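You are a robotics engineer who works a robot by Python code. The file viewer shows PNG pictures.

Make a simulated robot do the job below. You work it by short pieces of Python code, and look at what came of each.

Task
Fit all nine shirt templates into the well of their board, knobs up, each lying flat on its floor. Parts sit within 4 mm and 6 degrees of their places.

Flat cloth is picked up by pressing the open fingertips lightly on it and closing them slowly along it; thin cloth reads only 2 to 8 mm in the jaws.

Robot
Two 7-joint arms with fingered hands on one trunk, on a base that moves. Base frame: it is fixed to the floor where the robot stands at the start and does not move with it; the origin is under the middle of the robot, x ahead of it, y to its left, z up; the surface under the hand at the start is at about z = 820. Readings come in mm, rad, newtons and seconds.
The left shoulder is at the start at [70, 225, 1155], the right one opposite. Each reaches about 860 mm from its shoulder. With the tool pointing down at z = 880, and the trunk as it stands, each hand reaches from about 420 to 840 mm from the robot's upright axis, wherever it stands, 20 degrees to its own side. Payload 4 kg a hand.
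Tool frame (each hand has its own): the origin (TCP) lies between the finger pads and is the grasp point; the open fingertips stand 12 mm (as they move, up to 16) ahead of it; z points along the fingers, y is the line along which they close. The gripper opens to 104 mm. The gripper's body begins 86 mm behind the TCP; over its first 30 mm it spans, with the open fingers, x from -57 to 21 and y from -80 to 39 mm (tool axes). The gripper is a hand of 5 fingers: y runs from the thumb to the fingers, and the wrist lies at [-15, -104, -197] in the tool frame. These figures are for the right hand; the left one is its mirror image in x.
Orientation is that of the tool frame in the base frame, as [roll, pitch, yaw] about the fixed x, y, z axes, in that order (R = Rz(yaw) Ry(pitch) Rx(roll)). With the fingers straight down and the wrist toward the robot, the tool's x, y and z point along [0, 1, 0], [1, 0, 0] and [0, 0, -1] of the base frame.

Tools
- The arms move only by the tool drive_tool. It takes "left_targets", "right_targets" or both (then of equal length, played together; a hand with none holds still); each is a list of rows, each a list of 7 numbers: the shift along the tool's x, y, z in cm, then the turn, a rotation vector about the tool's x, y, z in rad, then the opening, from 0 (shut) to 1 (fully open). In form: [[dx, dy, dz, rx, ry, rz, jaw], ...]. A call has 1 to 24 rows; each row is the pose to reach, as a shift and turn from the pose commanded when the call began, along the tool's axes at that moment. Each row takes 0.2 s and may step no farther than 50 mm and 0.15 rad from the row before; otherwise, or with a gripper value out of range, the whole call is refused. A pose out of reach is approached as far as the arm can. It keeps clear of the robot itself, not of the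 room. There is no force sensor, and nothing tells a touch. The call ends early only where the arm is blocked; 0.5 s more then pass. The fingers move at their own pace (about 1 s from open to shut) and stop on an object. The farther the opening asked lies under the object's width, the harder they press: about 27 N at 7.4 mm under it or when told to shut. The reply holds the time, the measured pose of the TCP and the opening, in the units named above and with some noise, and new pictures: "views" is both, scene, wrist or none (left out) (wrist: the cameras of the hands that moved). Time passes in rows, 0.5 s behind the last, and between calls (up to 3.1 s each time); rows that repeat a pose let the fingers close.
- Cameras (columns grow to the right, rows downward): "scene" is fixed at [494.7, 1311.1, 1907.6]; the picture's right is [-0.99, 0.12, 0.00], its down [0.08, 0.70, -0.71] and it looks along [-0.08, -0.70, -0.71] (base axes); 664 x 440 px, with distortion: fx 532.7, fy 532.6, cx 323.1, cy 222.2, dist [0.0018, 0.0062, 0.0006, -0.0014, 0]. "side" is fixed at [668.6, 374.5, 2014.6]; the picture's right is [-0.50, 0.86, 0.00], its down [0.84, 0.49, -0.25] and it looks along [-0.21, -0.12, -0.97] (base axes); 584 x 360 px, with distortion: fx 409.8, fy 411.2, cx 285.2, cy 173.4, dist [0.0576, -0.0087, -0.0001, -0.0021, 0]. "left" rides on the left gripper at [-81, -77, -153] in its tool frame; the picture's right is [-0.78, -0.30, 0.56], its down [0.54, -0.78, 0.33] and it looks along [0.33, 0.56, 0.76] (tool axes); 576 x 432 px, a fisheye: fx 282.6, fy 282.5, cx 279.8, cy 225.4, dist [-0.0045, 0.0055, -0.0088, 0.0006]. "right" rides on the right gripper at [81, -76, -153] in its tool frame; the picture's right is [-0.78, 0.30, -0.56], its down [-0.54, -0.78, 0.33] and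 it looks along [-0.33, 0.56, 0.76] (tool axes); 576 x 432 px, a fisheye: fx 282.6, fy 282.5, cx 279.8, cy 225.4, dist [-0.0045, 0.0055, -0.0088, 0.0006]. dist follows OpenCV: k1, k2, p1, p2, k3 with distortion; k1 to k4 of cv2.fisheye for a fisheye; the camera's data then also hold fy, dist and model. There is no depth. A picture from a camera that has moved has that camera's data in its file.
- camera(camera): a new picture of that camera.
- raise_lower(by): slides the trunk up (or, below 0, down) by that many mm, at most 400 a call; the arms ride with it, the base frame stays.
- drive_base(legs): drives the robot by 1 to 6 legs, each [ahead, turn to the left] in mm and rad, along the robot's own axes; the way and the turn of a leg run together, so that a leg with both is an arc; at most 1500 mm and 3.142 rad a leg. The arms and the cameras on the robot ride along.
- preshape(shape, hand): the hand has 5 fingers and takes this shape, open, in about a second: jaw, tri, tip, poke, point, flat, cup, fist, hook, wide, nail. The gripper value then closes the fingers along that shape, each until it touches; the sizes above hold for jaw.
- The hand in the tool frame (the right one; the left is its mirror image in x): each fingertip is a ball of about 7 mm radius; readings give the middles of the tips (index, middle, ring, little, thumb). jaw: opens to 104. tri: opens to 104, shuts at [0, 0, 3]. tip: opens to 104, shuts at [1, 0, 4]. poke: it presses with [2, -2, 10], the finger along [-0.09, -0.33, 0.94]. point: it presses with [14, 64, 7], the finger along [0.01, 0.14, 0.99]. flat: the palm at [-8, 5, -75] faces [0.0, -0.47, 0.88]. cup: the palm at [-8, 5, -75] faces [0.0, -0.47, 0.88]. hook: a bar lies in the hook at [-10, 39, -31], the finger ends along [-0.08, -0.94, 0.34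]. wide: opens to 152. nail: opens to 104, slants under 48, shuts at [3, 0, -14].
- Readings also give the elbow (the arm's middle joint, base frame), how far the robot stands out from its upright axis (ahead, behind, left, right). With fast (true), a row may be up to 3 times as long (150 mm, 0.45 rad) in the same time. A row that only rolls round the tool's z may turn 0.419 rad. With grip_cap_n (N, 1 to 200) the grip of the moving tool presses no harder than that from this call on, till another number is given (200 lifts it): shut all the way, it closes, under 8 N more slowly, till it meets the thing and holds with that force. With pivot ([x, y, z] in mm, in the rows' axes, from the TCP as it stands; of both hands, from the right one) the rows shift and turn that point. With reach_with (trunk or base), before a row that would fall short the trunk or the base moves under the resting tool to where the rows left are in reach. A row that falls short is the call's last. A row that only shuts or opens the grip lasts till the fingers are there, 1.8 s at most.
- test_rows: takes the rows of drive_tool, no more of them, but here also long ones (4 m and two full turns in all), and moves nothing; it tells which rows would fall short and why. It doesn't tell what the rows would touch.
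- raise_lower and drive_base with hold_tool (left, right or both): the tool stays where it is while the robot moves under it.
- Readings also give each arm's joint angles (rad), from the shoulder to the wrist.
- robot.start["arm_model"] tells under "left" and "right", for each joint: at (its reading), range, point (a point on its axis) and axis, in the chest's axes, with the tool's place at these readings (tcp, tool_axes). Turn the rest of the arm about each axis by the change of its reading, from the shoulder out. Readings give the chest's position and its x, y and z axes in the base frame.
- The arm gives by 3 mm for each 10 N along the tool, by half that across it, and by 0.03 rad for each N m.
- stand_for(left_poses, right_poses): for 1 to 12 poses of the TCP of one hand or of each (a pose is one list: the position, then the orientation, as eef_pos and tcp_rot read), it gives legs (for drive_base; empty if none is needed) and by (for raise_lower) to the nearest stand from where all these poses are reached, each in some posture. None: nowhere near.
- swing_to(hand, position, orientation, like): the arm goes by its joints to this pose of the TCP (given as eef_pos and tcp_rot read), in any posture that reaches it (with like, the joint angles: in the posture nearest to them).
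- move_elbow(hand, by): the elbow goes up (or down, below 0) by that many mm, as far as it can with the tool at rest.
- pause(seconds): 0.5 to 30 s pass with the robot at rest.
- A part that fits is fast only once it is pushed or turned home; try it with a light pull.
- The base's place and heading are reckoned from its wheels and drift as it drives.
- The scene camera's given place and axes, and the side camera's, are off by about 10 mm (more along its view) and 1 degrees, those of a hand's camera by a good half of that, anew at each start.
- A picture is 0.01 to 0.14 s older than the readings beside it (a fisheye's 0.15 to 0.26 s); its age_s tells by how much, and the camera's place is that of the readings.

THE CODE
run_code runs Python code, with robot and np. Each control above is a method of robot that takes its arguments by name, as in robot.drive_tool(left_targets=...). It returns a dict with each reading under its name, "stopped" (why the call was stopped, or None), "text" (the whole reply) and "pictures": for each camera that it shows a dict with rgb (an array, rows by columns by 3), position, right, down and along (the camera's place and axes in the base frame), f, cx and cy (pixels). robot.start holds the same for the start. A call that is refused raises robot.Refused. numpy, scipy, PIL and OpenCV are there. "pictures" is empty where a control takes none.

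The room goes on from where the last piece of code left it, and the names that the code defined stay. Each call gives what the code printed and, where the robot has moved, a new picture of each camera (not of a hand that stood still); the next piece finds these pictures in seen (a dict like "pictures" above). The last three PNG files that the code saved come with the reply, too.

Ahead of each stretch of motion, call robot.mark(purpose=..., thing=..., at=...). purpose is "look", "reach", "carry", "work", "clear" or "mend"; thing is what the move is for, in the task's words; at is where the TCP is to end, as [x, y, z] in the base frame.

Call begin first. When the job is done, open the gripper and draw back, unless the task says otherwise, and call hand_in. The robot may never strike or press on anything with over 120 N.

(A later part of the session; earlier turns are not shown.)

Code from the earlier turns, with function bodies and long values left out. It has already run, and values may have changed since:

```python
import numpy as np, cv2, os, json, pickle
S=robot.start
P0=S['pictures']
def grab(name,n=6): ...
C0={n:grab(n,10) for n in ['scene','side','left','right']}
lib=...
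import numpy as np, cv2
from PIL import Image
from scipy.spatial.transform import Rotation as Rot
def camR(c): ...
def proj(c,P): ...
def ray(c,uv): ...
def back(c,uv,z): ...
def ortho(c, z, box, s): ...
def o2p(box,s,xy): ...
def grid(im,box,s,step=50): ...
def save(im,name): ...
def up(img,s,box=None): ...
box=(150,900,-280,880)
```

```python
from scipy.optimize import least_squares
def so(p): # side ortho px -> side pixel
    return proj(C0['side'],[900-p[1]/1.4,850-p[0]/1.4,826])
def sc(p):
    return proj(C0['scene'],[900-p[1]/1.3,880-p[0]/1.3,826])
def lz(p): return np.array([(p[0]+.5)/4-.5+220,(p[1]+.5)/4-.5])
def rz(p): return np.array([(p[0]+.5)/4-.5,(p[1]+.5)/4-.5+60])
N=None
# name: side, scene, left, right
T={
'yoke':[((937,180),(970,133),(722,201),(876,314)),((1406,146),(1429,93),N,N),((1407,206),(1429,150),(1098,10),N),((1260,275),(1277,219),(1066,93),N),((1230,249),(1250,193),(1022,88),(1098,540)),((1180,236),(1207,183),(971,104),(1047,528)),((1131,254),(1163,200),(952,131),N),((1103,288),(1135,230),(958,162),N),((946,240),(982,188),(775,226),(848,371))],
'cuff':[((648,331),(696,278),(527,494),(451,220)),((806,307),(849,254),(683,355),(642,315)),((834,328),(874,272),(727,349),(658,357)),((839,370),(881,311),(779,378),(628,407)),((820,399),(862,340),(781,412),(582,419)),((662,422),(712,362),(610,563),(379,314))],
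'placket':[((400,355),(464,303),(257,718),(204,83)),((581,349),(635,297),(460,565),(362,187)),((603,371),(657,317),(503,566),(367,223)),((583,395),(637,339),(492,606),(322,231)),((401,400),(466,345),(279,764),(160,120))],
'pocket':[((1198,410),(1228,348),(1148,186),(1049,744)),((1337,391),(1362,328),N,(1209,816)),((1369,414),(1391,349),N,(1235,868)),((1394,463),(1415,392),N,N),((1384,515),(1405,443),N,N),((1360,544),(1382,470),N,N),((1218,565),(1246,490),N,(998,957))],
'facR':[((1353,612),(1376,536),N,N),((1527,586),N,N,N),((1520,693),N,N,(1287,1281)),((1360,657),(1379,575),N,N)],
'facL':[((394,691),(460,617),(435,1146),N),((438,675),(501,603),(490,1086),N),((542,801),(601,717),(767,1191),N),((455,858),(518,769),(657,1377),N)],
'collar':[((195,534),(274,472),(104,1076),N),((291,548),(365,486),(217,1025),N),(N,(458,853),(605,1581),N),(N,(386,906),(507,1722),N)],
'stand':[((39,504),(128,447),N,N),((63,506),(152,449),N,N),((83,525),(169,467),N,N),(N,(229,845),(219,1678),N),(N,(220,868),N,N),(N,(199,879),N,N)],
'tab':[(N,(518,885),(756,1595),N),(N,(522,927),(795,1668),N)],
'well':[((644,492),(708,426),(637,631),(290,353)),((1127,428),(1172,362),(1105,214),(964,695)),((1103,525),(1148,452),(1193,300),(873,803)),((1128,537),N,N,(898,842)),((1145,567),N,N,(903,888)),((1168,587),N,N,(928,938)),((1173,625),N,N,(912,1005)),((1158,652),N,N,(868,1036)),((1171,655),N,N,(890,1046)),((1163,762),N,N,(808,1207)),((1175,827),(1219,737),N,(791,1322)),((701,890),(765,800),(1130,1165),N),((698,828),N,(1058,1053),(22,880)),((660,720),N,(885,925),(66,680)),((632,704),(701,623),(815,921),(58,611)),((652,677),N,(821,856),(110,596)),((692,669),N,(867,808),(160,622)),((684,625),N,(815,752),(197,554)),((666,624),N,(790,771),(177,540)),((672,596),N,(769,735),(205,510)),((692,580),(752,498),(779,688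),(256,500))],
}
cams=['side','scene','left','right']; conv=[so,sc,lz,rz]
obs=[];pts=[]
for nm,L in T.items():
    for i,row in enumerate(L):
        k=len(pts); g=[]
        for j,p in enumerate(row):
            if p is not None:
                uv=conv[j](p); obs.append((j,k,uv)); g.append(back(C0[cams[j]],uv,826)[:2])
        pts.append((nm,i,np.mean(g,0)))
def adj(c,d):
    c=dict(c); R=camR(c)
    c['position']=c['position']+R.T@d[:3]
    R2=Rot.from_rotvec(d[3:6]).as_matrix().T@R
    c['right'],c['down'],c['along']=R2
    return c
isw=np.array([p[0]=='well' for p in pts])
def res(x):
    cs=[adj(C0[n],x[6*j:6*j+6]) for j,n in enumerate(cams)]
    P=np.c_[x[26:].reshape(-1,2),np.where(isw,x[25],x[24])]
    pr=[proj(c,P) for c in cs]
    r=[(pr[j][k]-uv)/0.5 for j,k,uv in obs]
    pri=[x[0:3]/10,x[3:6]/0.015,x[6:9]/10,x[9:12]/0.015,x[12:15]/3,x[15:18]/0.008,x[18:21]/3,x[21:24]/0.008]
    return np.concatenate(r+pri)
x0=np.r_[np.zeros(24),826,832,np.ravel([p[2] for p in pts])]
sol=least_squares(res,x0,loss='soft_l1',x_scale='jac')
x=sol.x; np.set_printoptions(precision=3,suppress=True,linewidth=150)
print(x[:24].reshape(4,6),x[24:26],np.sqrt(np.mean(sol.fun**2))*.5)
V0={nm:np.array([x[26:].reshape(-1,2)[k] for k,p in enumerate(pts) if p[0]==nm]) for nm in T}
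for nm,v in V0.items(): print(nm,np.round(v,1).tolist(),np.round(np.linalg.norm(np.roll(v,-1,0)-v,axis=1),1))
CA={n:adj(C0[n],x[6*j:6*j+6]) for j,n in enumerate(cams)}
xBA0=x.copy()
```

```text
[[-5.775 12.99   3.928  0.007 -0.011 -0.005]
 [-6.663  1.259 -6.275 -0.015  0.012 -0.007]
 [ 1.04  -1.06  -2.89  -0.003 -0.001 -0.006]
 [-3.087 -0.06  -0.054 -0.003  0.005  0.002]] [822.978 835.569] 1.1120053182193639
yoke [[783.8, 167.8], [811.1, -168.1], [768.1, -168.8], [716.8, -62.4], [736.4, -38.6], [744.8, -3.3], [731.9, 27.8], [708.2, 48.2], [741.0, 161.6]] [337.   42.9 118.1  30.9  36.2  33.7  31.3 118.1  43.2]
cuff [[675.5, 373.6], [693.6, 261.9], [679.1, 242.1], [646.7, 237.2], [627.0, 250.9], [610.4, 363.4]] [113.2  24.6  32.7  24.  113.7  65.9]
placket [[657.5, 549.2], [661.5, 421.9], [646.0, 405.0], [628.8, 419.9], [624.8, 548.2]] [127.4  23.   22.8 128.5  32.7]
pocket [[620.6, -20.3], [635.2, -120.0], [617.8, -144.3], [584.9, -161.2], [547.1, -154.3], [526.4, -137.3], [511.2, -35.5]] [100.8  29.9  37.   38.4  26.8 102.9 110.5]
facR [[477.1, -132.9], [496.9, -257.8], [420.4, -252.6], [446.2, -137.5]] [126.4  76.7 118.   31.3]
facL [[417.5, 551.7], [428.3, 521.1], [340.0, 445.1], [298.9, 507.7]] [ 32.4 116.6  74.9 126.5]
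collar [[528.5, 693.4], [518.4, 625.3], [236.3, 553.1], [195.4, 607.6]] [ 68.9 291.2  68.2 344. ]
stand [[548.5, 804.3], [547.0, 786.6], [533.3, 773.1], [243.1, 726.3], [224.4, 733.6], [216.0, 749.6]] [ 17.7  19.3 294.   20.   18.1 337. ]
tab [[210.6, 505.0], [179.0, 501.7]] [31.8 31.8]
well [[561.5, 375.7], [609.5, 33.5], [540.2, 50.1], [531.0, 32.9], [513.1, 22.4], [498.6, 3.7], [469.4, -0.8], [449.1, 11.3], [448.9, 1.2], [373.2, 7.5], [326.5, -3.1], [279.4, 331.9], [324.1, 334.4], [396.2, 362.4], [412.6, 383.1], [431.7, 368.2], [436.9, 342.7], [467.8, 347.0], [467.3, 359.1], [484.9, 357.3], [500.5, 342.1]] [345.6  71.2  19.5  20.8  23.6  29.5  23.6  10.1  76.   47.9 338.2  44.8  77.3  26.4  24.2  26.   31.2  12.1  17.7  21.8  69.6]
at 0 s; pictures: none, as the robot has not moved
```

```python
r=sol.fun[:2*len(obs)].reshape(-1,2)*.5
for (j,k,uv),e in zip(obs,r):
    if np.hypot(*e)>1.0: print(cams[j],pts[k][:2],e)
for j in range(4): print(cams[j],np.median([np.hypot(*e) for (jj,k,uv),e in zip(obs,r) if jj==j]))
```

```text
left ('yoke', 3) [-0.325 -1.079]
side ('yoke', 4) [0.998 0.548]
left ('yoke', 4) [-1.264  0.283]
right ('yoke', 4) [11.757 12.169]
right ('yoke', 5) [13.176  3.388]
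left ('cuff', 2) [1.237 0.171]
side ('well', 13) [ 0.59  -1.383]
side ('well', 19) [ 1.208 -0.584]
scene ('well', 20) [ 2.495 -0.623]
side 0.26949523997214714
scene 0.24717855726299925
left 0.23461496386530714
right 0.2810671259065849
at 0 s; pictures: none, as the robot has not moved
```

```python
T['yoke'][4]=((1230,249),(1250,193),(1022,88),N)
T['yoke'][5]=((1180,236),(1207,183),(971,104),(1098,540))
T['yoke'][6]=((1131,254),(1163,200),(952,131),(1047,528))
T['yoke'][7]=((1103,288),(1135,230),(958,162),(1001,537))
obs=[];pts=[]
for nm,L in T.items():
    for i,row in enumerate(L):
        k=len(pts); g=[]
        for j,p in enumerate(row):
            if p is not None:
                uv=conv[j](p); obs.append((j,k,uv)); g.append(back(C0[cams[j]],uv,826)[:2])
        pts.append((nm,i,np.mean(g,0)))
sol=least_squares(res,x,loss='soft_l1',x_scale='jac'); x=sol.x; xBA0=x.copy()
print(x[:24].reshape(4,6),x[24:26],np.sqrt(np.mean(sol.fun**2))*.5)
V0={nm:np.array([x[26:].reshape(-1,2)[k] for k,p in enumerate(pts) if p[0]==nm]) for nm in T}
CA={n:adj(C0[n],x[6*j:6*j+6]) for j,n in enumerate(cams)}
def show_ortho(c,z,box,s,polys=(),g=None):
    im=np.clip(ortho(c,z,box,s),0,255).astype(np.uint8).copy()
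    for p in polys:
        q=(o2p(box,s,p)*16).round().astype(np.int32)
        cv2.polylines(im,[q],True,(255,0,0),1,cv2.LINE_AA,4)
    return grid(im,box,s,g) if g else im
save(show_ortho(CA['left'],823,(160,560,400,820),3.2,[V0[k] for k in ['facL','collar','stand','tab']],20),'a.png')
im=show_ortho(CA['right'],835.5,(260,640,-40,420),3.2,[V0['well']],20)
save(im,'b.png')
```

```text
[[-4.237  9.839  3.854  0.005 -0.013 -0.005]
 [-6.212  1.561 -6.126 -0.014  0.012 -0.006]
 [ 0.88  -1.094 -2.901 -0.003 -0.    -0.006]
 [-2.834 -0.01   0.109 -0.003  0.005  0.001]] [822.902 835.603] 0.3222452510087189
at 0 s; pictures: a.png, b.png
```

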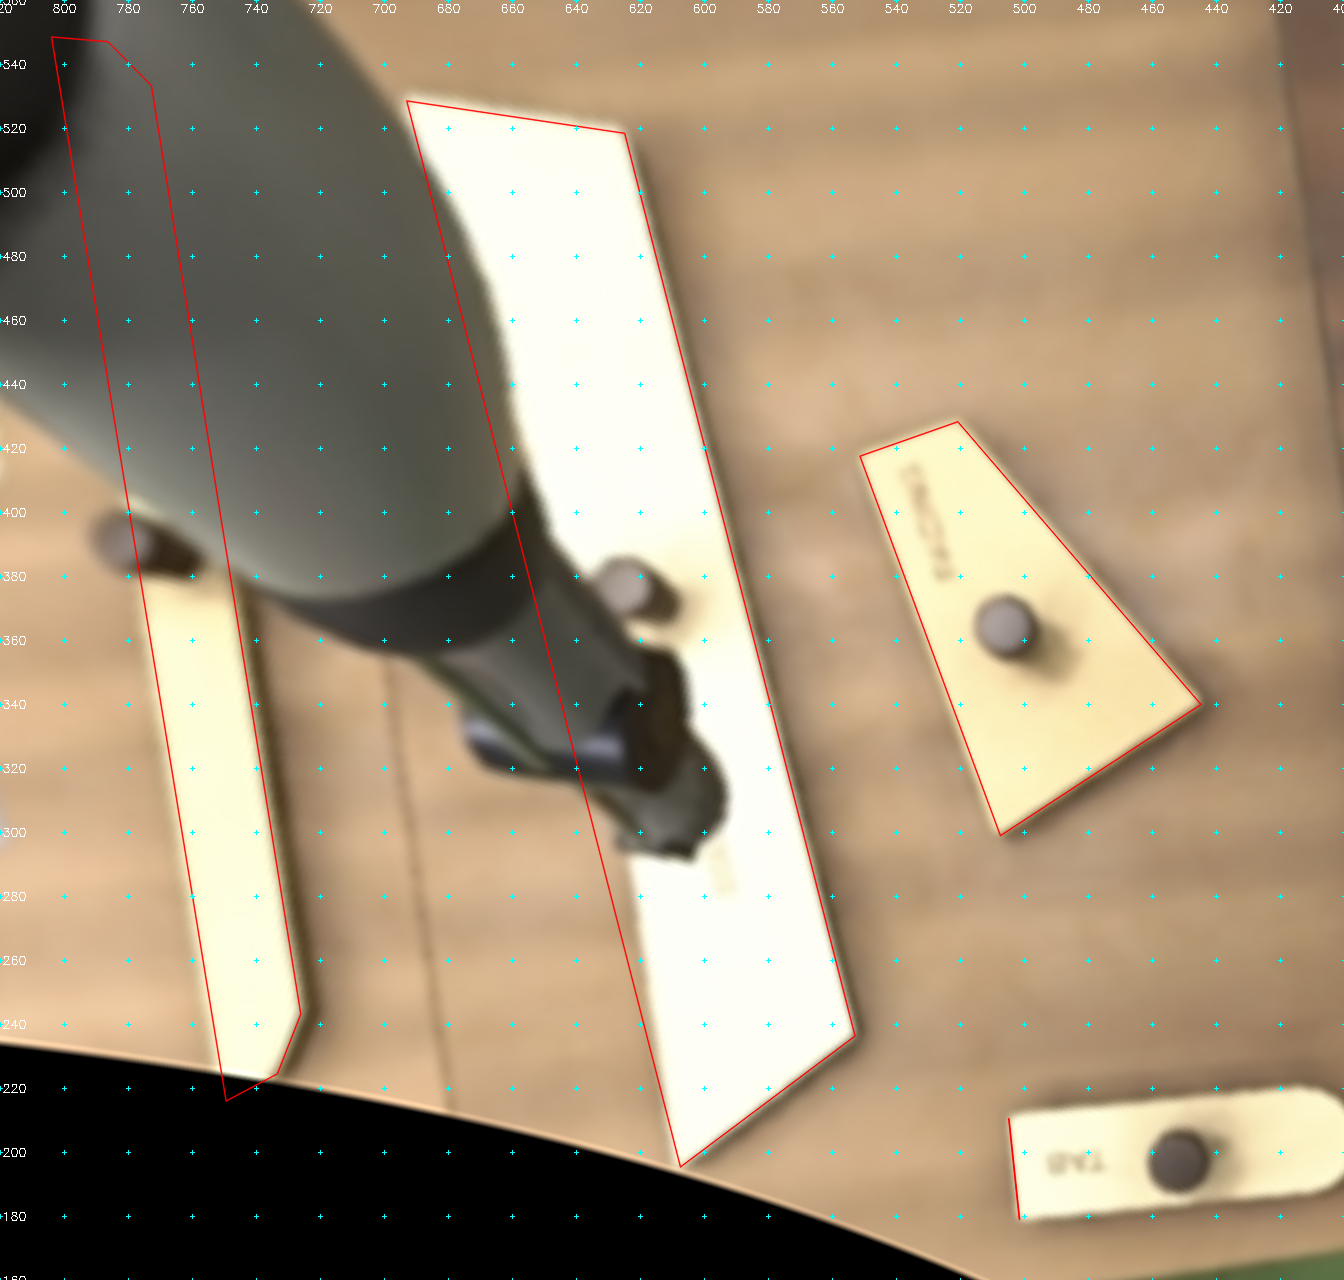

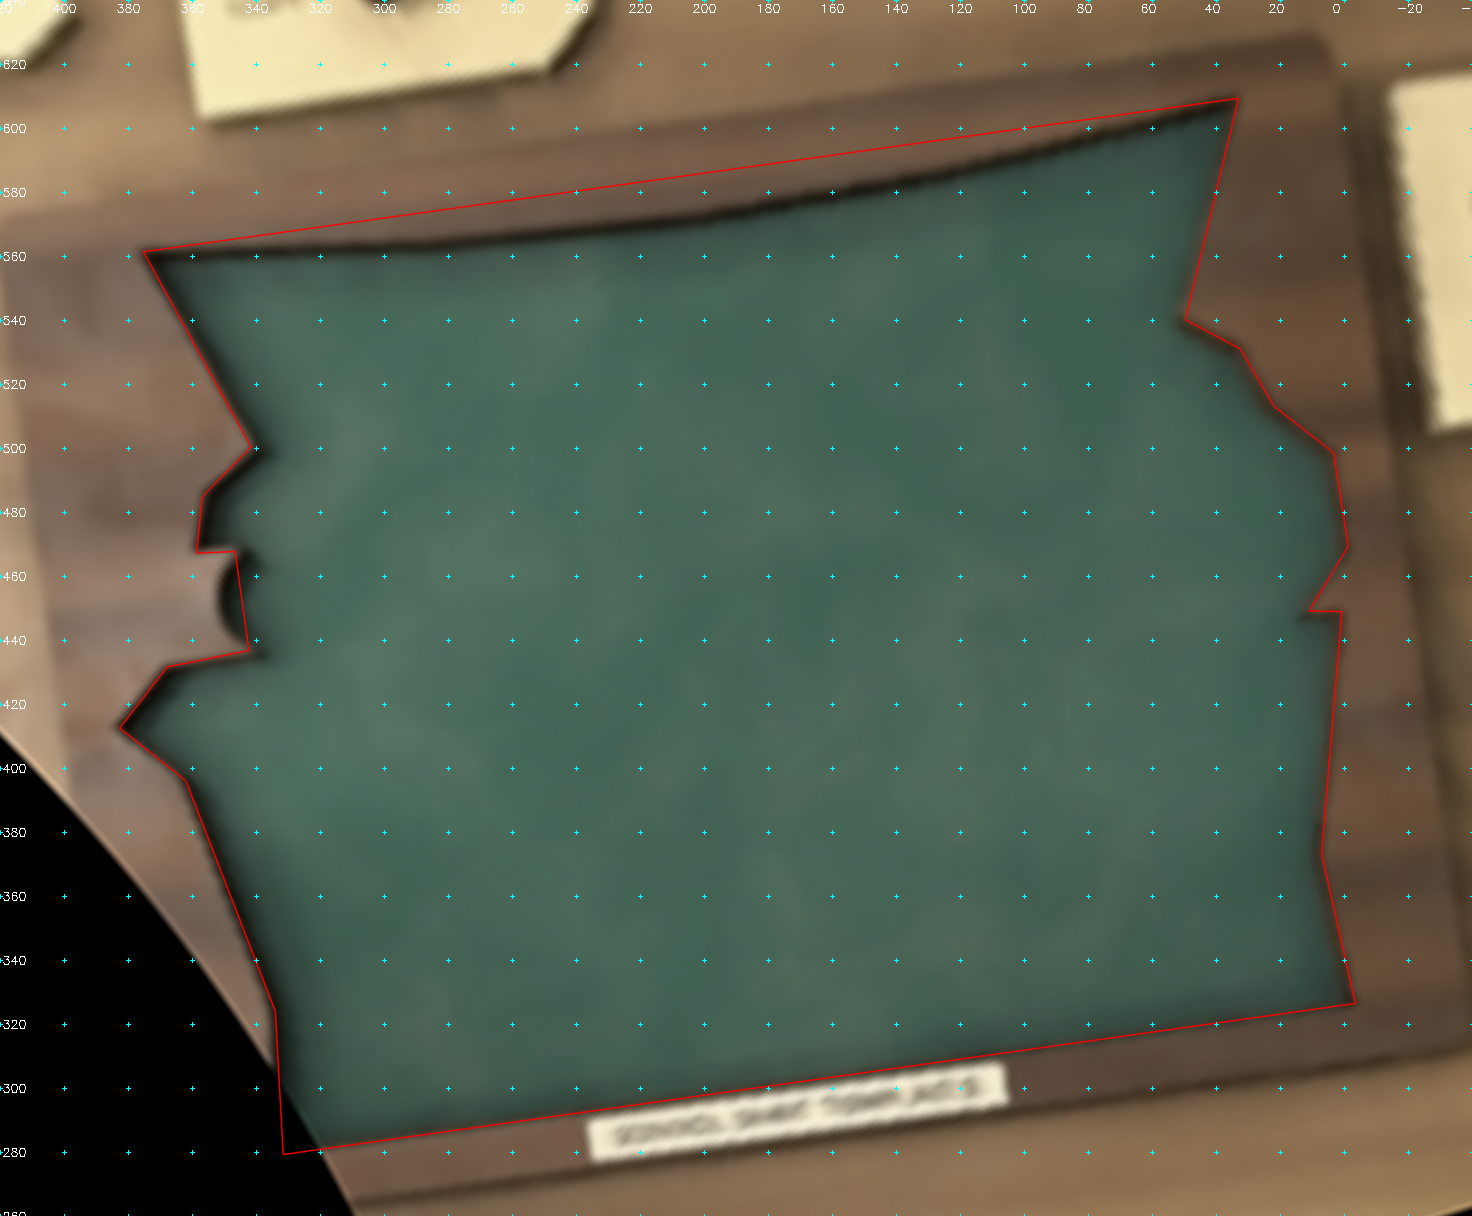

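```python
fw='''
import scipy.sparse as sp, scipy.ndimage as ndi
PAR={}; PRI={}
def setp(k,v,sig=None,mean=None):
    PAR[k]=np.array(v,float).ravel().copy()
    PRI[k]=(PAR[k].copy() if mean is None else np.broadcast_to(np.array(mean,float),PAR[k].shape).copy(),np.broadcast_to(np.array(1e3 if sig is None else sig,float),PAR[k].shape).copy())
def Rz(a): return np.array([[np.cos(a),-np.sin(a),0],[np.sin(a),np.cos(a),0],[0,0,1.]])
def rv(v): return Rot.from_rotvec(v).as_matrix()
VIEWS={}
def vcam(v):
    c=adj(v['c'],PAR['cam_'+v['cam']])
    if 'vp_'+v['id'] in PAR:
        d=PAR['vp_'+v['id']]; R=rv(d[3:]); o=v['tcp']
        c['position']=o+R@(c['position']-o)+d[:3]
        for k in ('right','down','along'): c[k]=R@c[k]
    if v.get('st'):
        d=PAR[v['st']]; R=Rz(d[2]); o=PIV
        c['position']=o+R@(c['position']-o)+np.r_[d[:2],0]
        for k in ('right','down','along'): c[k]=R@c[k]
    return c
PIV=np.array([450.,200,0])
def adj(c,d):
    c=dict(c); R=camR(c)
    c['position']=c['position']+R.T@d[:3]
    c['right'],c['down'],c['along']=rv(d[3:6]).T@R
    return c
# instance: (shape, posekey, zkey); pose = x,y,th,dz,rx,ry
def poseRT(inst):
    p=PAR[inst[1]]
    return rv([p[4],p[5],0])@Rz(p[2]),np.array([p[0],p[1],p[3]+(PAR[inst[2]][0] if inst[2] else 0)])
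def verts(shape): return PAR['v_'+shape].reshape(-1,2)
def wverts(inst):
    R,t=poseRT(inst); V=verts(inst[0]); return np.c_[V,np.zeros(len(V))]@R.T+t
def samp(img,uv):
    u=uv.astype(np.float32).reshape(-1,uv.shape[-2],2)
    return cv2.remap(img,u[...,0],u[...,1],cv2.INTER_CUBIC,borderMode=cv2.BORDER_CONSTANT)
def measure(v,inst,rng=2.5,step=2.0):
    c=vcam(v); W=wverts(inst); n=len(W); img=v['img']; H,Wd=img.shape[:2]
    E=[];Tt=[]
    for i in range(n):
        a,b=W[i],W[(i+1)%n]; pa,pb=proj(c,[a,b]); L=np.linalg.norm(pb-pa)
        d0=W[i]-W[i-1]; d1=b-a; d2=W[(i+2)%n]-b
        def mg(p,q):
            cs=p@q/np.linalg.norm(p)/np.linalg.norm(q); return 0.6 if cs>0.8 else (1.8 if cs>0.3 else 2.6)
        m0,m1=mg(d0,d1),mg(d1,d2)
        if L<m0+m1+0.5 or L>1500: continue
        k=max(1,int((L-m0-m1)/step)+1); t=(m0+(np.arange(k)+.5)/k*(L-m0-m1))/L
        E+= [i]*k; Tt+=list(t)
    if not E: return None
    E=np.array(E);Tt=np.array(Tt); A=W[E];B=W[(E+1)%n]; P=A+(B-A)*Tt[:,None]
    d=(B-A)/np.linalg.norm(B-A,axis=1)[:,None]; out=np.cross(d,[0,0,1.])  # CCW polygon -> outward
    q=proj(c,P); tg=proj(c,P+d*.5)-q; tg/=np.linalg.norm(tg,axis=1)[:,None]
    nn=np.c_[tg[:,1],-tg[:,0]]; nn*=np.sign(np.sum(nn*(proj(c,P+out*.5)-q),1))[:,None]
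    facing=np.sum(out*(c['position']-P),1)/np.linalg.norm(c['position']-P,axis=1)
    ds=0.25; s=np.arange(-rng-3,rng+3.01,ds)
    uv=q[:,None]+nn[:,None]*s[None,:,None]
    pr=(samp(img,uv)*2+samp(img,uv+tg[:,None]*.8)+samp(img,uv-tg[:,None]*.8))/4
    well=inst[0]=='well'
    f=-(pr[...,0]-0.55*pr[...,1]) if well else (pr[...,0]+pr[...,1]+pr[...,2])/3
    g=-ndi.gaussian_filter1d(f,2.0,axis=1,order=1)/ds
    gm=np.where(np.abs(s)<=rng,g,-1e9); j=gm.argmax(1); I=np.arange(len(j))
    y0,y1,y2=g[I,j-1],g[I,j],g[I,j+1]
    off=s[j]+ds*0.5*(y0-y2)/(y0-2*y1+y2-1e-9)
    ci=pr[I,j-8]; co=pr[I,j+8]; co2=pr[I,j+11]
    ok=(y1>=y0)&(y1>=y2)&(q[:,0]>5)&(q[:,0]<Wd-6)&(q[:,1]>5)&(q[:,1]<H-6)
    ok&=((P-c['position'])@c['along'])>0
    if v.get('mask') is not None:
        qi=np.clip(q.round().astype(int),0,[Wd-1,H-1]); ok&=~v['mask'][qi[:,1],qi[:,0]]
    cream=lambda k:(k[:,0]>135)&(k[:,0]>=k[:,1]-6)&(k[:,1]>0.8*k[:,0])&((k[:,0]-k[:,2]>22)|(k[:,0]>240))
    brown=lambda k:(k[:,0]>k[:,1]*1.12)&(k[:,0]>k[:,2]*1.2)&(k[:,0]>35)
    green=lambda k:(k[:,1]>k[:,0]*1.12)&(k[:,1]>k[:,2]*1.03)
    if well:
        ok&=(y1>4)&brown(co)&(co2[:,0]<175)&(green(ci)|(ci.max(1)<55))&(pr[I,j-11][:,0]<110)
    else:
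        ok&=(y1>10)&cream(ci)&((co[:,0]>co[:,2]*1.2)|green(co))&((co2[:,0]>co2[:,2]*1.2)|green(co2))
    if ok.sum()==0: return None
    return dict(v=v['id'],inst=inst,E=E[ok],T=Tt[ok],n=nn[ok],q=(q+nn*off[:,None])[ok],facing=facing[ok],g=y1[ok])
MEAS={}
def remeasure(vid,rng=2.5,only=None):
    v=VIEWS[vid]
    for inst in v['insts']:
        if only and inst[0] not in only: continue
        m=measure(v,inst,rng)
        if m is None: MEAS.pop((vid,inst),None)
        else: MEAS[(vid,inst)]=m
def block(m,c=None):
    v=VIEWS[m['v']]; c=c or vcam(v); inst=m['inst']; R,t=poseRT(inst); W=wverts(inst); n=len(W)
    E,Tt=m['E'],m['T']; P=W[E]*(1-Tt[:,None])+W[(E+1)%n]*Tt[:,None]
    q=proj(c,P); r=np.sum(m['n']*(q-m['q']),1)
    G=np.stack([np.sum(m['n']*(proj(c,P+e*.01)-q),1)/.01 for e in np.eye(3)],1)
    J={}; N=len(r); I=np.arange(N)
    bk='bias_'+v['cam']+('_w' if inst[0]=='well' else '')
    fa=np.clip(m['facing']*(-1 if inst[0]=='well' else 1)*4,0,1)
    J[bk]=np.c_[np.ones(N),fa]; r=r+J[bk]@PAR[bk]
    Gl=(G@R)[:,:2]; Jv=np.zeros((N,n,2)); Jv[I,E]+=Gl*(1-Tt[:,None]); Jv[I,(E+1)%n]+=Gl*Tt[:,None]
    J['v_'+inst[0]]=Jv.reshape(N,-1)
    M=np.cross(P-t,G); J[inst[1]]=np.c_[G[:,0],G[:,1],M@R[:,2],G[:,2],M[:,0],M[:,1]]
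    if inst[2]: J[inst[2]]=G[:,2:3]
    Rc=camR(c); J['cam_'+v['cam']]=-np.c_[G@Rc.T,np.cross(P-c['position'],G)@Rc.T]
    if 'vp_'+v['id'] in PAR: J['vp_'+v['id']]=-np.c_[G,np.cross(P-v['tcp'],G)]
    if v.get('st'): J[v['st']]=-np.c_[G[:,:2],np.cross(P-PIV,G)[:,2]]
    return r,J
EXTRA=[]
def solve(free=None,vids=None,it=4,sig=0.45,verbose=False):
    ms=[m for k,m in MEAS.items() if vids is None or k[0] in vids]
    keys=[k for k in PAR if free is None or (free(k) if callable(free) else k in free)]
    ix={};o=0
    for k in keys: ix[k]=slice(o,o+len(PAR[k])); o+=len(PAR[k])
    for _ in range(it):
        Hh=np.zeros((o,o)); b=np.zeros(o); cs={}
        def acc(r,J,w):
            ks=[k for k in J if k in ix]
            if not ks: return
            Jm=np.concatenate([J[k] for k in ks],1); id_=np.concatenate([np.arange(ix[k].start,ix[k].stop) for k in ks])
            Hh[np.ix_(id_,id_)]+=Jm.T@(Jm*w[:,None]); b[id_]+=Jm.T@(w*r)
        for m in ms:
            if m['v'] not in cs: cs[m['v']]=vcam(VIEWS[m['v']])
            r,J=block(m,cs[m['v']]); acc(r,J,1/(1+(r/0.35)**2)/sig**2)
        for ks,fn in EXTRA:
            if not any(k in ix for k in ks): continue
            r=fn(); J={}
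            for k in ks:
                if k not in ix: continue
                cols=[]
                for i in range(len(PAR[k])):
                    PAR[k][i]+=1e-5; cols.append((fn()-r)/1e-5); PAR[k][i]-=1e-5
                J[k]=np.array(cols).T
            acc(r,J,np.ones(len(r)))
        for k in keys:
            mu,s=PRI[k]; i=np.arange(ix[k].start,ix[k].stop); Hh[i,i]+=1/s**2; b[i]+=(PAR[k]-mu)/s**2
        D=1/np.sqrt(np.diag(Hh)); dx=-D*np.linalg.solve(Hh*D[:,None]*D[None],b*D)
        for k in keys: PAR[k]+=dx[ix[k]]
    Cv=np.sqrt(np.diag(np.linalg.inv(Hh*D[:,None]*D[None])))*D
    if verbose:
        for vid in cs:
            rr=np.concatenate([block(m)[0] for m in ms if m['v']==vid]); print(vid,len(rr),'mad %.3f'%(1.48*np.median(np.abs(rr))),'out %.2f'%np.mean(np.abs(rr)>.7))
    return {k:Cv[ix[k]] for k in keys}
def overlay(vid,s=3,box=None,pts=True,extra=(),lines=True):
    v=VIEWS[vid]; c=vcam(v); im=np.clip(up(v['img'],s,box),0,255).astype(np.uint8).copy(); o=np.array(box[:2]) if box else 0
    f=lambda q:(((q-o+.5)*s-.5)*16).round().astype(np.int32)
    def poly(W,col):
        P=np.concatenate([np.linspace(W[i],W[(i+1)%len(W)],12) for i in range(len(W))])
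        if (((P-c['position'])@c['along'])<0).any(): return
        cv2.polylines(im,[f(proj(c,P))],True,col,1,cv2.LINE_AA,4)
    for inst in v['insts']:
        if lines: poly(wverts(inst),(255,0,0))
        m=MEAS.get((vid,inst))
        if pts and m is not None:
            for q in f(m['q']): cv2.circle(im,tuple(int(a) for a in q),14,(0,0,255),-1,cv2.LINE_AA,4)
    for W in extra: poly(W,(0,255,255))
    return im
'''
open('fw.py','w').write(fw); exec(fw)
def ccw(V):
    V=np.array(V,float); a=np.sum(V[:,0]*np.roll(V[:,1],-1)-V[:,1]*np.roll(V[:,0],-1)); return V if a>0 else V[::-1]
def centroid(V):
    x,y=V.T; x2,y2=np.roll(x,-1),np.roll(y,-1); cr=x*y2-x2*y; return np.array([np.sum((x+x2)*cr),np.sum((y+y2)*cr)])/(3*cr.sum())
def sag(a,b,towards,ss):
    d=b-a; n=np.array([-d[1],d[0]])/np.linalg.norm(d); n*=np.sign(n@(towards-a))
    return [a+d*t+n*h for t,h in ss]
SH={k:v.copy() for k,v in V0.items()}
c=V0['collar']; SH['collar']=np.array(list(c)+sag(c[3],c[0],c[1],[(.25,10),(.5,13.5),(.75,10)]))
w=V0['well']; SH['well']=np.array([w[0]]+sag(w[0],w[1],w[11],[(.25,10),(.5,13.5),(.75,10)])+list(w[1:17])+[[443,349],[452,352],[461,350.5]]+list(w[17:]))
a=np.array([211.5,505]);b=np.array([179,501.7]); d=np.array([.094,-.9956]); mid=(a+b)/2+d*92; e=(a-b)/2
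SH['tab']=np.array([a]+[mid+e*np.cos(t)+d*16.3*np.sin(t) for t in np.linspace(0,np.pi,7)]+[b])
NAMES=['yoke','cuff','placket','pocket','facR','facL','collar','stand','tab']
setp('zt',823,4); setp('zr',835.6,6)
INST={}
for k,V in SH.items():
    V=ccw(V); ce=centroid(V); setp('v_'+k,V-ce,1.5)
    setp('p0_'+k,[ce[0],ce[1],0,0,0,0],[20,20,.1,1e-3,1e-6,1e-6]); INST[k]=(k,'p0_'+k,'zr' if k=='well' else 'zt')
for j,n in enumerate(cams):
    setp('cam_'+n,xBA0[6*j:6*j+6],[10,10,12,.015,.015,.015] if j<2 else [3,3,3,.008,.008,.008],mean=0)
    setp('bias_'+n,[0,0],.2); setp('bias_'+n+'_w',[0,0],.2)
def fishmask(c):
    H,W=c['rgb'].shape[:2]; m=(c['rgb'].max(2)<8).astype(np.uint8)
    yy,xx=np.mgrid[:H,:W]; m&=(np.hypot(xx-c['cx'],yy-c['cy'])>260).astype(np.uint8)
    return cv2.dilate(m,np.ones((13,13)))>0
def addview(vid,cam,c,insts,tcp=None,st=None):
    VIEWS[vid]=dict(id=vid,cam=cam,c={k:v for k,v in c.items() if k!='rgb'},img=c['rgb'].astype(np.float32),insts=list(insts),tcp=None if tcp is None else np.array(tcp,float),st=st)
    if cam in('left','right'):
        VIEWS[vid]['mask']=fishmask(c); setp('vp_'+vid,np.zeros(6),[.6,.6,.6,.002,.002,.002])
for n in cams: addview(n+'0',n,C0[n],INST.values(),S[n+'_eef_pos'] if n in('left','right') else None)
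for rng in (2.5,1.5,1.25):
    for vid in VIEWS: remeasure(vid,rng)
    sd=solve(verbose=rng<1.3)
for k in PAR:
    if k[:2] not in('v_',): print(k,PAR[k],sd[k])
save(overlay('left0',3,(200,0,576,432)),'a.png');save(overlay('right0',3,(0,60,360,432)),'b.png');save(overlay('side0',3,(80,80,520,340)),'c.png')
```

```text
side0 811 mad 0.091 out 0.00
scene0 774 mad 0.094 out 0.00
left0 920 mad 0.067 out 0.01
right0 629 mad 0.079 out 0.00
zt [824.132] [1.867]
zr [835.62] [1.875]
p0_yoke [764.274  -2.172  -0.003   0.      0.     -0.   ] [2.592 2.752 0.006 0.001 0.    0.   ]
p0_cuff [652.243 306.536  -0.002  -0.     -0.     -0.   ] [2.174 2.446 0.012 0.001 0.    0.   ]
p0_placket [643.186 481.419   0.001   0.     -0.      0.   ] [2.262 2.462 0.012 0.001 0.    0.   ]
p0_pocket [574.309 -87.2     0.001   0.      0.      0.   ] [2.765 2.423 0.012 0.001 0.    0.   ]
p0_facR [ 460.023 -201.787   -0.007   -0.       0.      -0.   ] [3.099 2.421 0.013 0.001 0.    0.   ]
p0_facL [364.87  503.372  -0.005   0.     -0.     -0.   ] [2.253 2.168 0.012 0.001 0.    0.   ]
p0_collar [371.806 618.092  -0.002   0.      0.     -0.   ] [2.444 2.154 0.006 0.001 0.    0.   ]
p0_stand [386.569 764.09   -0.002  -0.      0.      0.   ] [2.792 2.245 0.006 0.001 0.    0.   ]
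p0_tab [201.056 452.614  -0.003  -0.     -0.      0.   ] [2.174 2.21  0.014 0.001 0.    0.   ]
p0_well [438.859 184.355  -0.001   0.      0.      0.   ] [2.139 2.073 0.005 0.001 0.    0.   ]
cam_side [-1.1    3.327  6.923 -0.001 -0.015 -0.003] [2.862 3.077 2.355 0.002 0.002 0.004]
bias_side [-0.049  0.052] [0.059 0.098]
bias_side_w [0.082 0.039] [0.082 0.11 ]
cam_scene [-4.82   4.593 -1.177 -0.013  0.011 -0.004] [4.707 2.272 2.905 0.001 0.003 0.003]
bias_scene [-0.018  0.119] [0.062 0.103]
bias_scene_w [ 0.027 -0.003] [0.083 0.131]
cam_left [ 0.184 -1.254 -2.001 -0.002  0.    -0.005] [2.014 2.009 1.915 0.003 0.002 0.004]
bias_left [0.122 0.148] [0.083 0.127]
bias_left_w [-0.11  -0.092] [0.125 0.146]
cam_right [-1.811  0.535  0.742 -0.001  0.002  0.002] [2.002 2.095 1.937 0.003 0.003 0.004]
bias_right [0.064 0.05 ] [0.092 0.151]
bias_right_w [0.005 0.029] [0.139 0.154]
vp_left0 [-0.007 -0.059  0.074 -0.     0.     0.   ] [0.594 0.594 0.592 0.002 0.002 0.002]
vp_right0 [-0.022  0.035 -0.07  -0.    -0.    -0.   ] [0.594 0.594 0.593 0.002 0.002 0.002]
at 0 s; pictures: a.png, b.png, c.png
```

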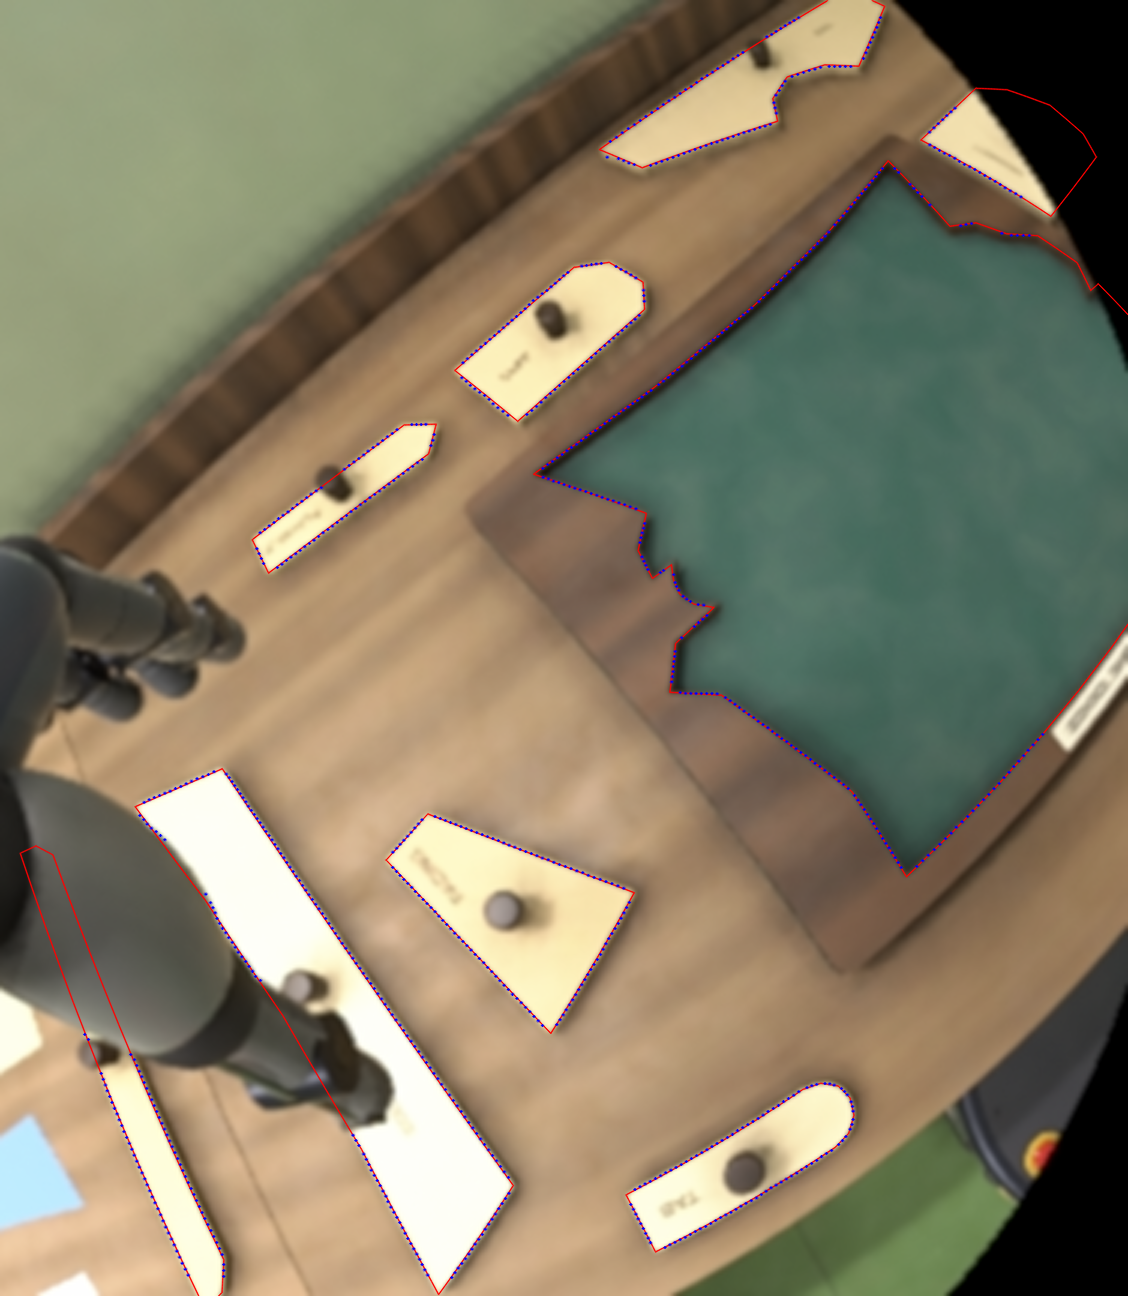

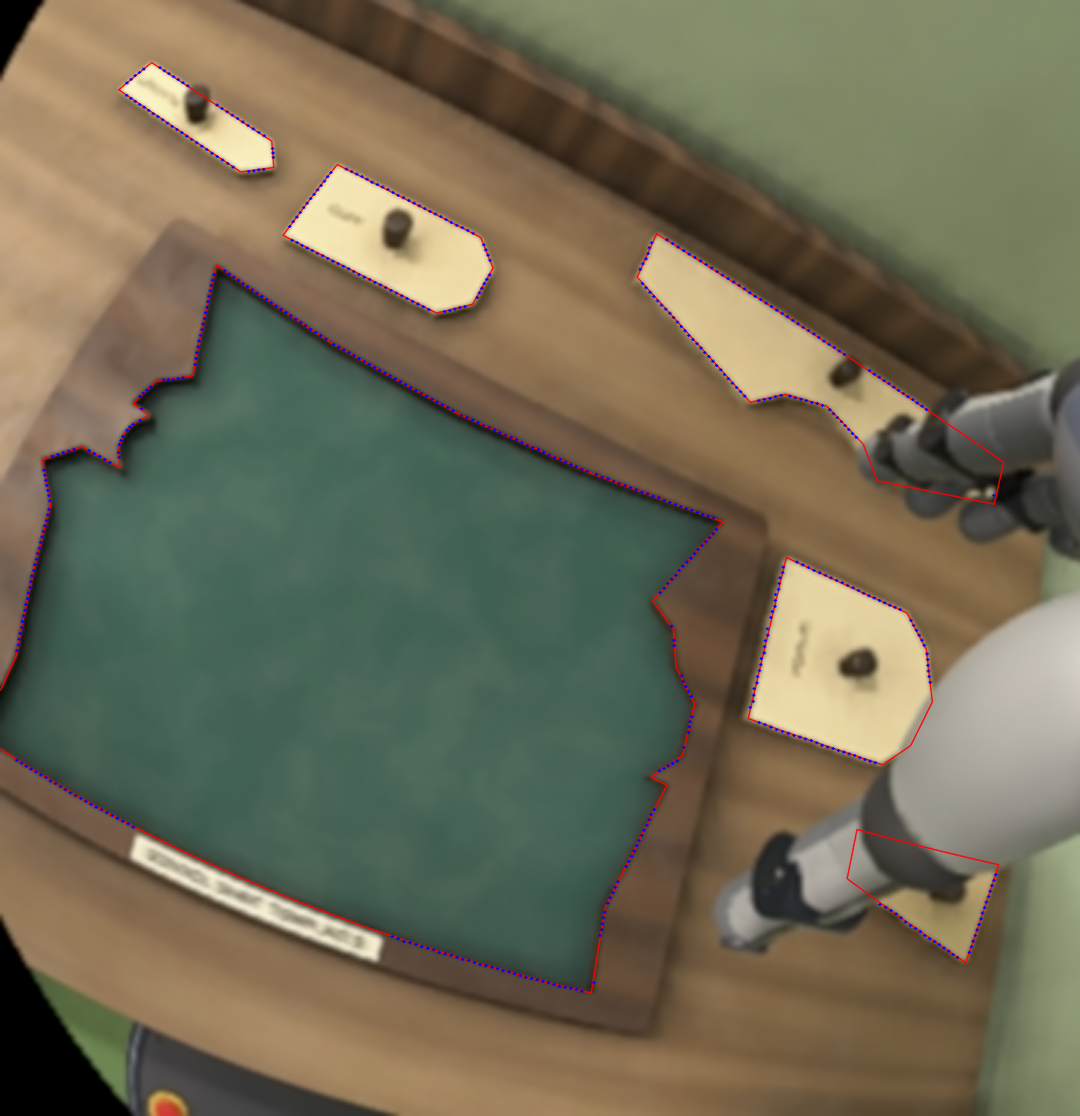

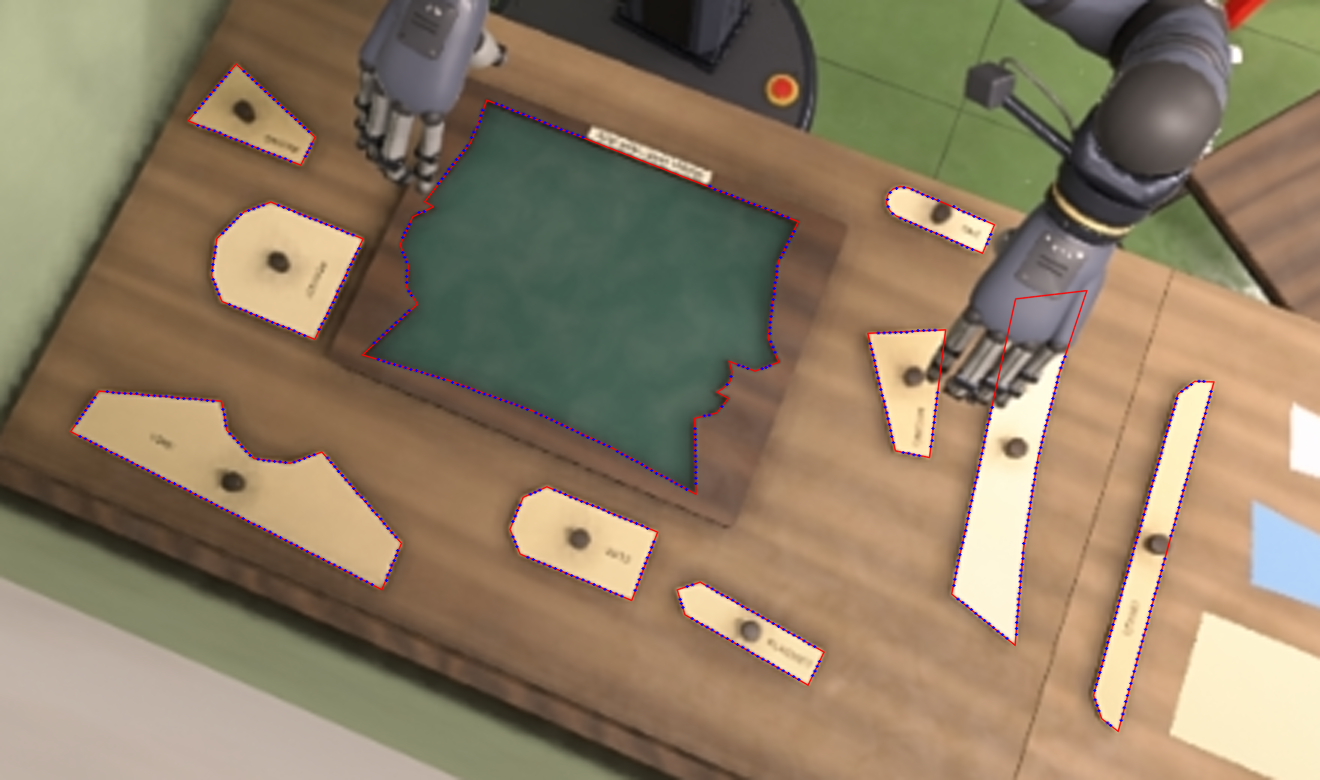

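```python
def R2(a): return np.array([[np.cos(a),-np.sin(a)],[np.sin(a),np.cos(a)]])
def place(V,p): return V@R2(p[2]).T+p[:2]
def sdist(Q,V):
    A=V[None];B=np.roll(V,-1,0)[None];q=Q[:,None]; d=B-A
    t=np.clip(np.sum((q-A)*d,2)/np.sum(d*d,2),0,1); D=np.linalg.norm(q-A-d*t[...,None],axis=2).min(1)
    cond=((A[...,1]>q[...,1])!=(B[...,1]>q[...,1]))&(q[...,0]<d[...,0]*(q[...,1]-A[...,1])/(d[...,1]+1e-12)+A[...,0])
    return np.where(cond.sum(1)%2==1,-D,D)
def dens(V,st=6):
    return np.concatenate([np.linspace(V[i],V[(i+1)%len(V)],max(1,int(np.linalg.norm(V[(i+1)%len(V)]-V[i])/st)),endpoint=False) for i in range(len(V))])
WELL=wverts(INST['well'])[:,:2]
bd=np.radians(8.0); ev=np.array([np.cos(bd),np.sin(bd)]); eu=np.array([np.sin(bd),-np.cos(bd)])
O=np.array([303,164.5])
def B(u,v,th): return np.r_[O+eu*u+ev*v,np.radians(th)]
init={'yoke':B(0,32,183),'pocket':B(0,115,-90),'collar':B(0,242,-97),'stand':B(0,200,89),'cuff':B(120,152,-1),'placket':B(-130,137,186),'tab':B(-115,170,182),'facL':B(-125,92,-110),'facR':B(125,92,0)}
def gaps(ps,D):
    out={}
    W={k:place(verts(k),p) for k,p in ps.items()}; Q={k:place(D[k],p) for k,p in ps.items()}; WD=dens(WELL,1e3)
    for k in ps:
        out[k,'well']=np.r_[-sdist(Q[k],WELL),sdist(WD,W[k])]
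        for l in ps:
            if l!=k and (k,l) in NB: out[k,l]=sdist(Q[k],W[l])
    return out
NB={(a,b) for a in NAMES for b in NAMES}
def pack(init,g,nfev=60):
    ks=list(init); D={k:dens(verts(k),10) for k in ks}
    def f(x):
        ps={k:x[3*i:3*i+3]*[1,1,.01] for i,k in enumerate(ks)}
        return np.r_[np.concatenate([np.maximum(0,g-v) for v in gaps(ps,D).values()]),(x-x0)*1e-3]
    x0=np.concatenate([init[k]*[1,1,100] for k in ks]); s=least_squares(f,x0,max_nfev=nfev)
    return {k:s.x[3*i:3*i+3]*[1,1,.01] for i,k in enumerate(ks)},s.cost
def drawpack(ps,name,s=3.2,box=(260,640,-40,420)):
    im=np.full((int((box[1]-box[0])*s),int((box[3]-box[2])*s),3),255,np.uint8)
    cv2.polylines(im,[(o2p(box,s,WELL)*16).round().astype(np.int32)],True,(0,0,0),1,cv2.LINE_AA,4)
    for k,p in ps.items():
        cv2.polylines(im,[(o2p(box,s,place(verts(k),p))*16).round().astype(np.int32)],True,(220,0,0),1,cv2.LINE_AA,4)
        cv2.putText(im,k,tuple(int(a) for a in o2p(box,s,p[:2])),0,.6,(0,0,200),1)
    save(im,name)
drawpack(init,'a.png')
for k in NAMES:
    V=verts(k); print(k,np.round(np.linalg.norm(np.roll(V,-1,0)-V,axis=1),1), np.round(np.degrees(np.arctan2(*(np.roll(V,-1,0)-V).T[::-1])),1))
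V=WELL;print('well',np.round(np.linalg.norm(np.roll(V,-1,0)-V,axis=1),1), np.round(np.degrees(np.arctan2(*(np.roll(V,-1,0)-V).T[::-1])),1))
```

```text
yoke [117.   31.4  34.9  38.7  29.  118.5  44.8 337.8  44.8] [-106.2  -40.1  -66.9 -103.5 -134.5  -64.4    0.8   94.7 -170.5]
cuff [113.2  24.4  31.8  24.8 112.7  66.4] [ -81.2  -35.8    9.    54.6   98.8 -171.1]
placket [128.   22.5  23.1 126.7  32.6] [ -88.1  -41.7   47.7   91.8 -178.4]
pocket [102.1  27.6  37.7  37.7  29.4 101.  110.4] [ -81.8  -38.4  -11.3   27.1   55.1   98.2 -171.8]
facR [117.3  76.4 126.5  32.6] [-102.1   -4.4   98.7 -172.2]
facL [ 75.8 115.9  32.6 125.9] [ -56.7   40.9  109.8 -159.9]
collar [ 86.   85.8  87.7  70.  290.7  70.   87.2] [-163.3 -168.  -171.8  -52.7   14.4   81.2 -159.4]
stand [ 17.9  21.  292.4  20.   16.9 337. ] [ -61.   -23.9    9.3   45.4   82.8 -170.8]
tab [91.7  8.3  8.2  8.4  8.3  8.5  8.4 91.4 32.6] [ -84.5  -70.1  -38.9   -8.8   19.2   51.2   78.9   95.4 -174.5]
well [ 22.   17.9  12.3   8.    8.9   9.1  10.5  26.5  24.7  25.5  77.5  46.1 338.9  48.   76.5  10.3  22.7  31.   23.5  21.5  20.4  71.6  87.5  86.1
  86.4  88.4  71.2] [ 134.3  171.5  -88.4  152.5  167.5 -161.9 -135.6   99.4  141.3 -127.2 -158.6 -176.8  -82.    12.3   -4.7   89.5  -32.5    9.2   53.1   28.6   64.2
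  -14.9  103.9  100.5   95.6   91.7 -149.3]
at 0 s; pictures: a.png
```

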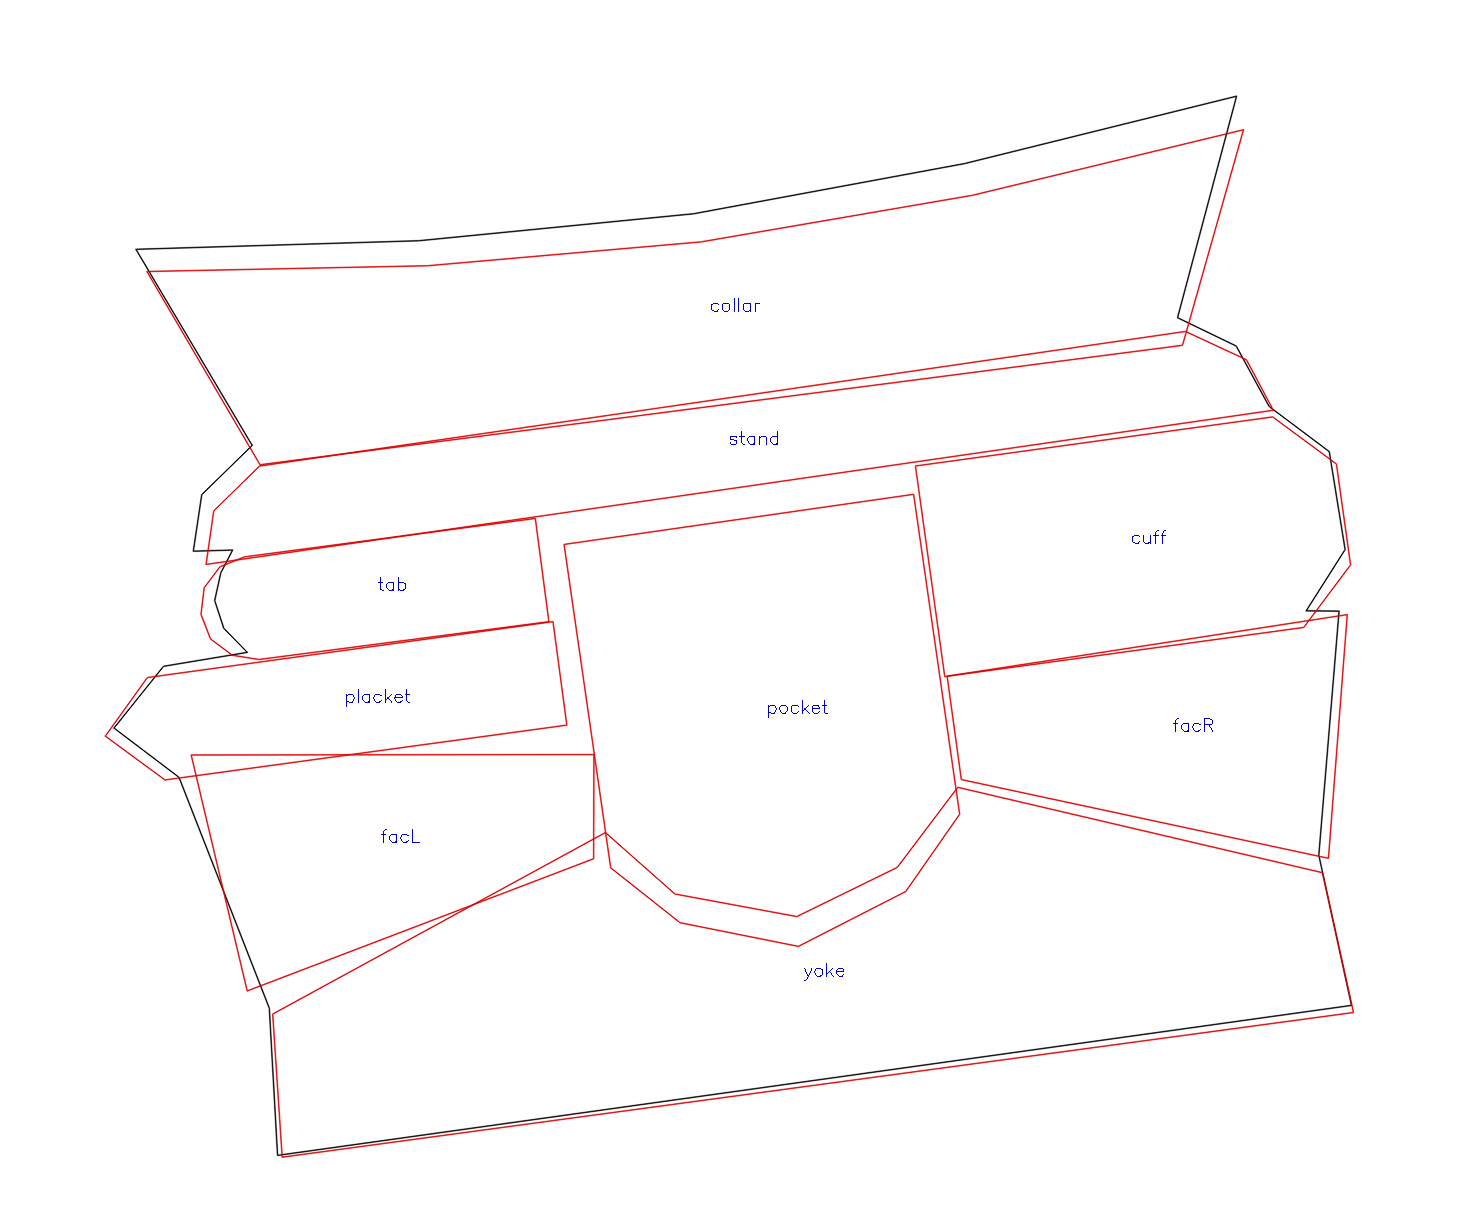

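```python
init={'yoke':B(0,33,183.3),'pocket':B(0,125,-90),'collar':B(0,250,-96.4),'stand':B(0,205,88.8),'cuff':B(119,155,-1),'placket':B(-127,139,186),'tab':B(-110,172,182.5),'facL':B(-125,92,-102),'facR':B(123,92,-1)}
NB=set()
for a,b in [('yoke','pocket'),('yoke','facL'),('yoke','facR'),('pocket','facL'),('pocket','facR'),('pocket','placket'),('pocket','tab'),('pocket','cuff'),('pocket','stand'),('facL','placket'),('placket','tab'),('tab','stand'),('facR','cuff'),('cuff','stand'),('stand','collar')]: NB|={(a,b),(b,a)}
import time;t=time.time()
GOAL,cst=pack(init,2.0); print(cst,time.time()-t)
G=gaps(GOAL,{k:dens(verts(k),5) for k in GOAL})
for k,v in G.items(): print(k,round(v.min(),2),end='; ')
for k,p in GOAL.items(): print(k,p[:2],np.degrees(p[2]))
drawpack(GOAL,'a.png')
```

```text
170.78901908588364 8.803205966949463
('yoke', 'well') -0.26; ('yoke', 'pocket') -0.25; ('yoke', 'facL') 1.56; ('yoke', 'facR') 1.4; ('pocket', 'well') 55.1; ('pocket', 'yoke') -0.04; ('pocket', 'stand') 1.12; ('pocket', 'cuff') 0.93; ('pocket', 'placket') 1.23; ('pocket', 'tab') 1.06; ('pocket', 'facL') 1.1; ('pocket', 'facR') 0.66; ('collar', 'well') 0.3; ('collar', 'stand') 1.61; ('stand', 'well') 0.23; ('stand', 'pocket') 1.14; ('stand', 'collar') 1.61; ('stand', 'cuff') 1.42; ('stand', 'tab') 1.49; ('cuff', 'well') 0.06; ('cuff', 'pocket') 0.95; ('cuff', 'stand') 1.41; ('cuff', 'facR') 1.39; ('placket', 'well') -0.1; ('placket', 'pocket') 1.23; ('placket', 'tab') 1.52; ('placket', 'facL') 1.52; ('tab', 'well') 0.24; ('tab', 'pocket') 1.05; ('tab', 'stand') 1.49; ('tab', 'placket') 1.53; ('facL', 'well') 0.9; ('facL', 'yoke') 1.55; ('facL', 'pocket') 1.09; ('facL', 'placket') 1.52; ('facR', 'well') 0.21; ('facR', 'yoke') 1.39; ('facR', 'pocket') 0.6; ('facR', 'cuff') 1.39; yoke [336.97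  170.309] 183.32927473204802
pocket [429.48 183.82] -90.4682046979028
collar [550.38 200.43] -96.3559918379693
stand [505.136 195.414] 88.74970409799782
cuff [473.975  69.241] -0.9936670980330057
placket [423.226 308.255] 186.24888321230537
tab [459.266 296.882] 182.61767088237838
facL [378.371 300.716] -101.99553635740966
facR [412.509  56.9  ] -0.8646493327026049
at 0 s; pictures: a.png
```

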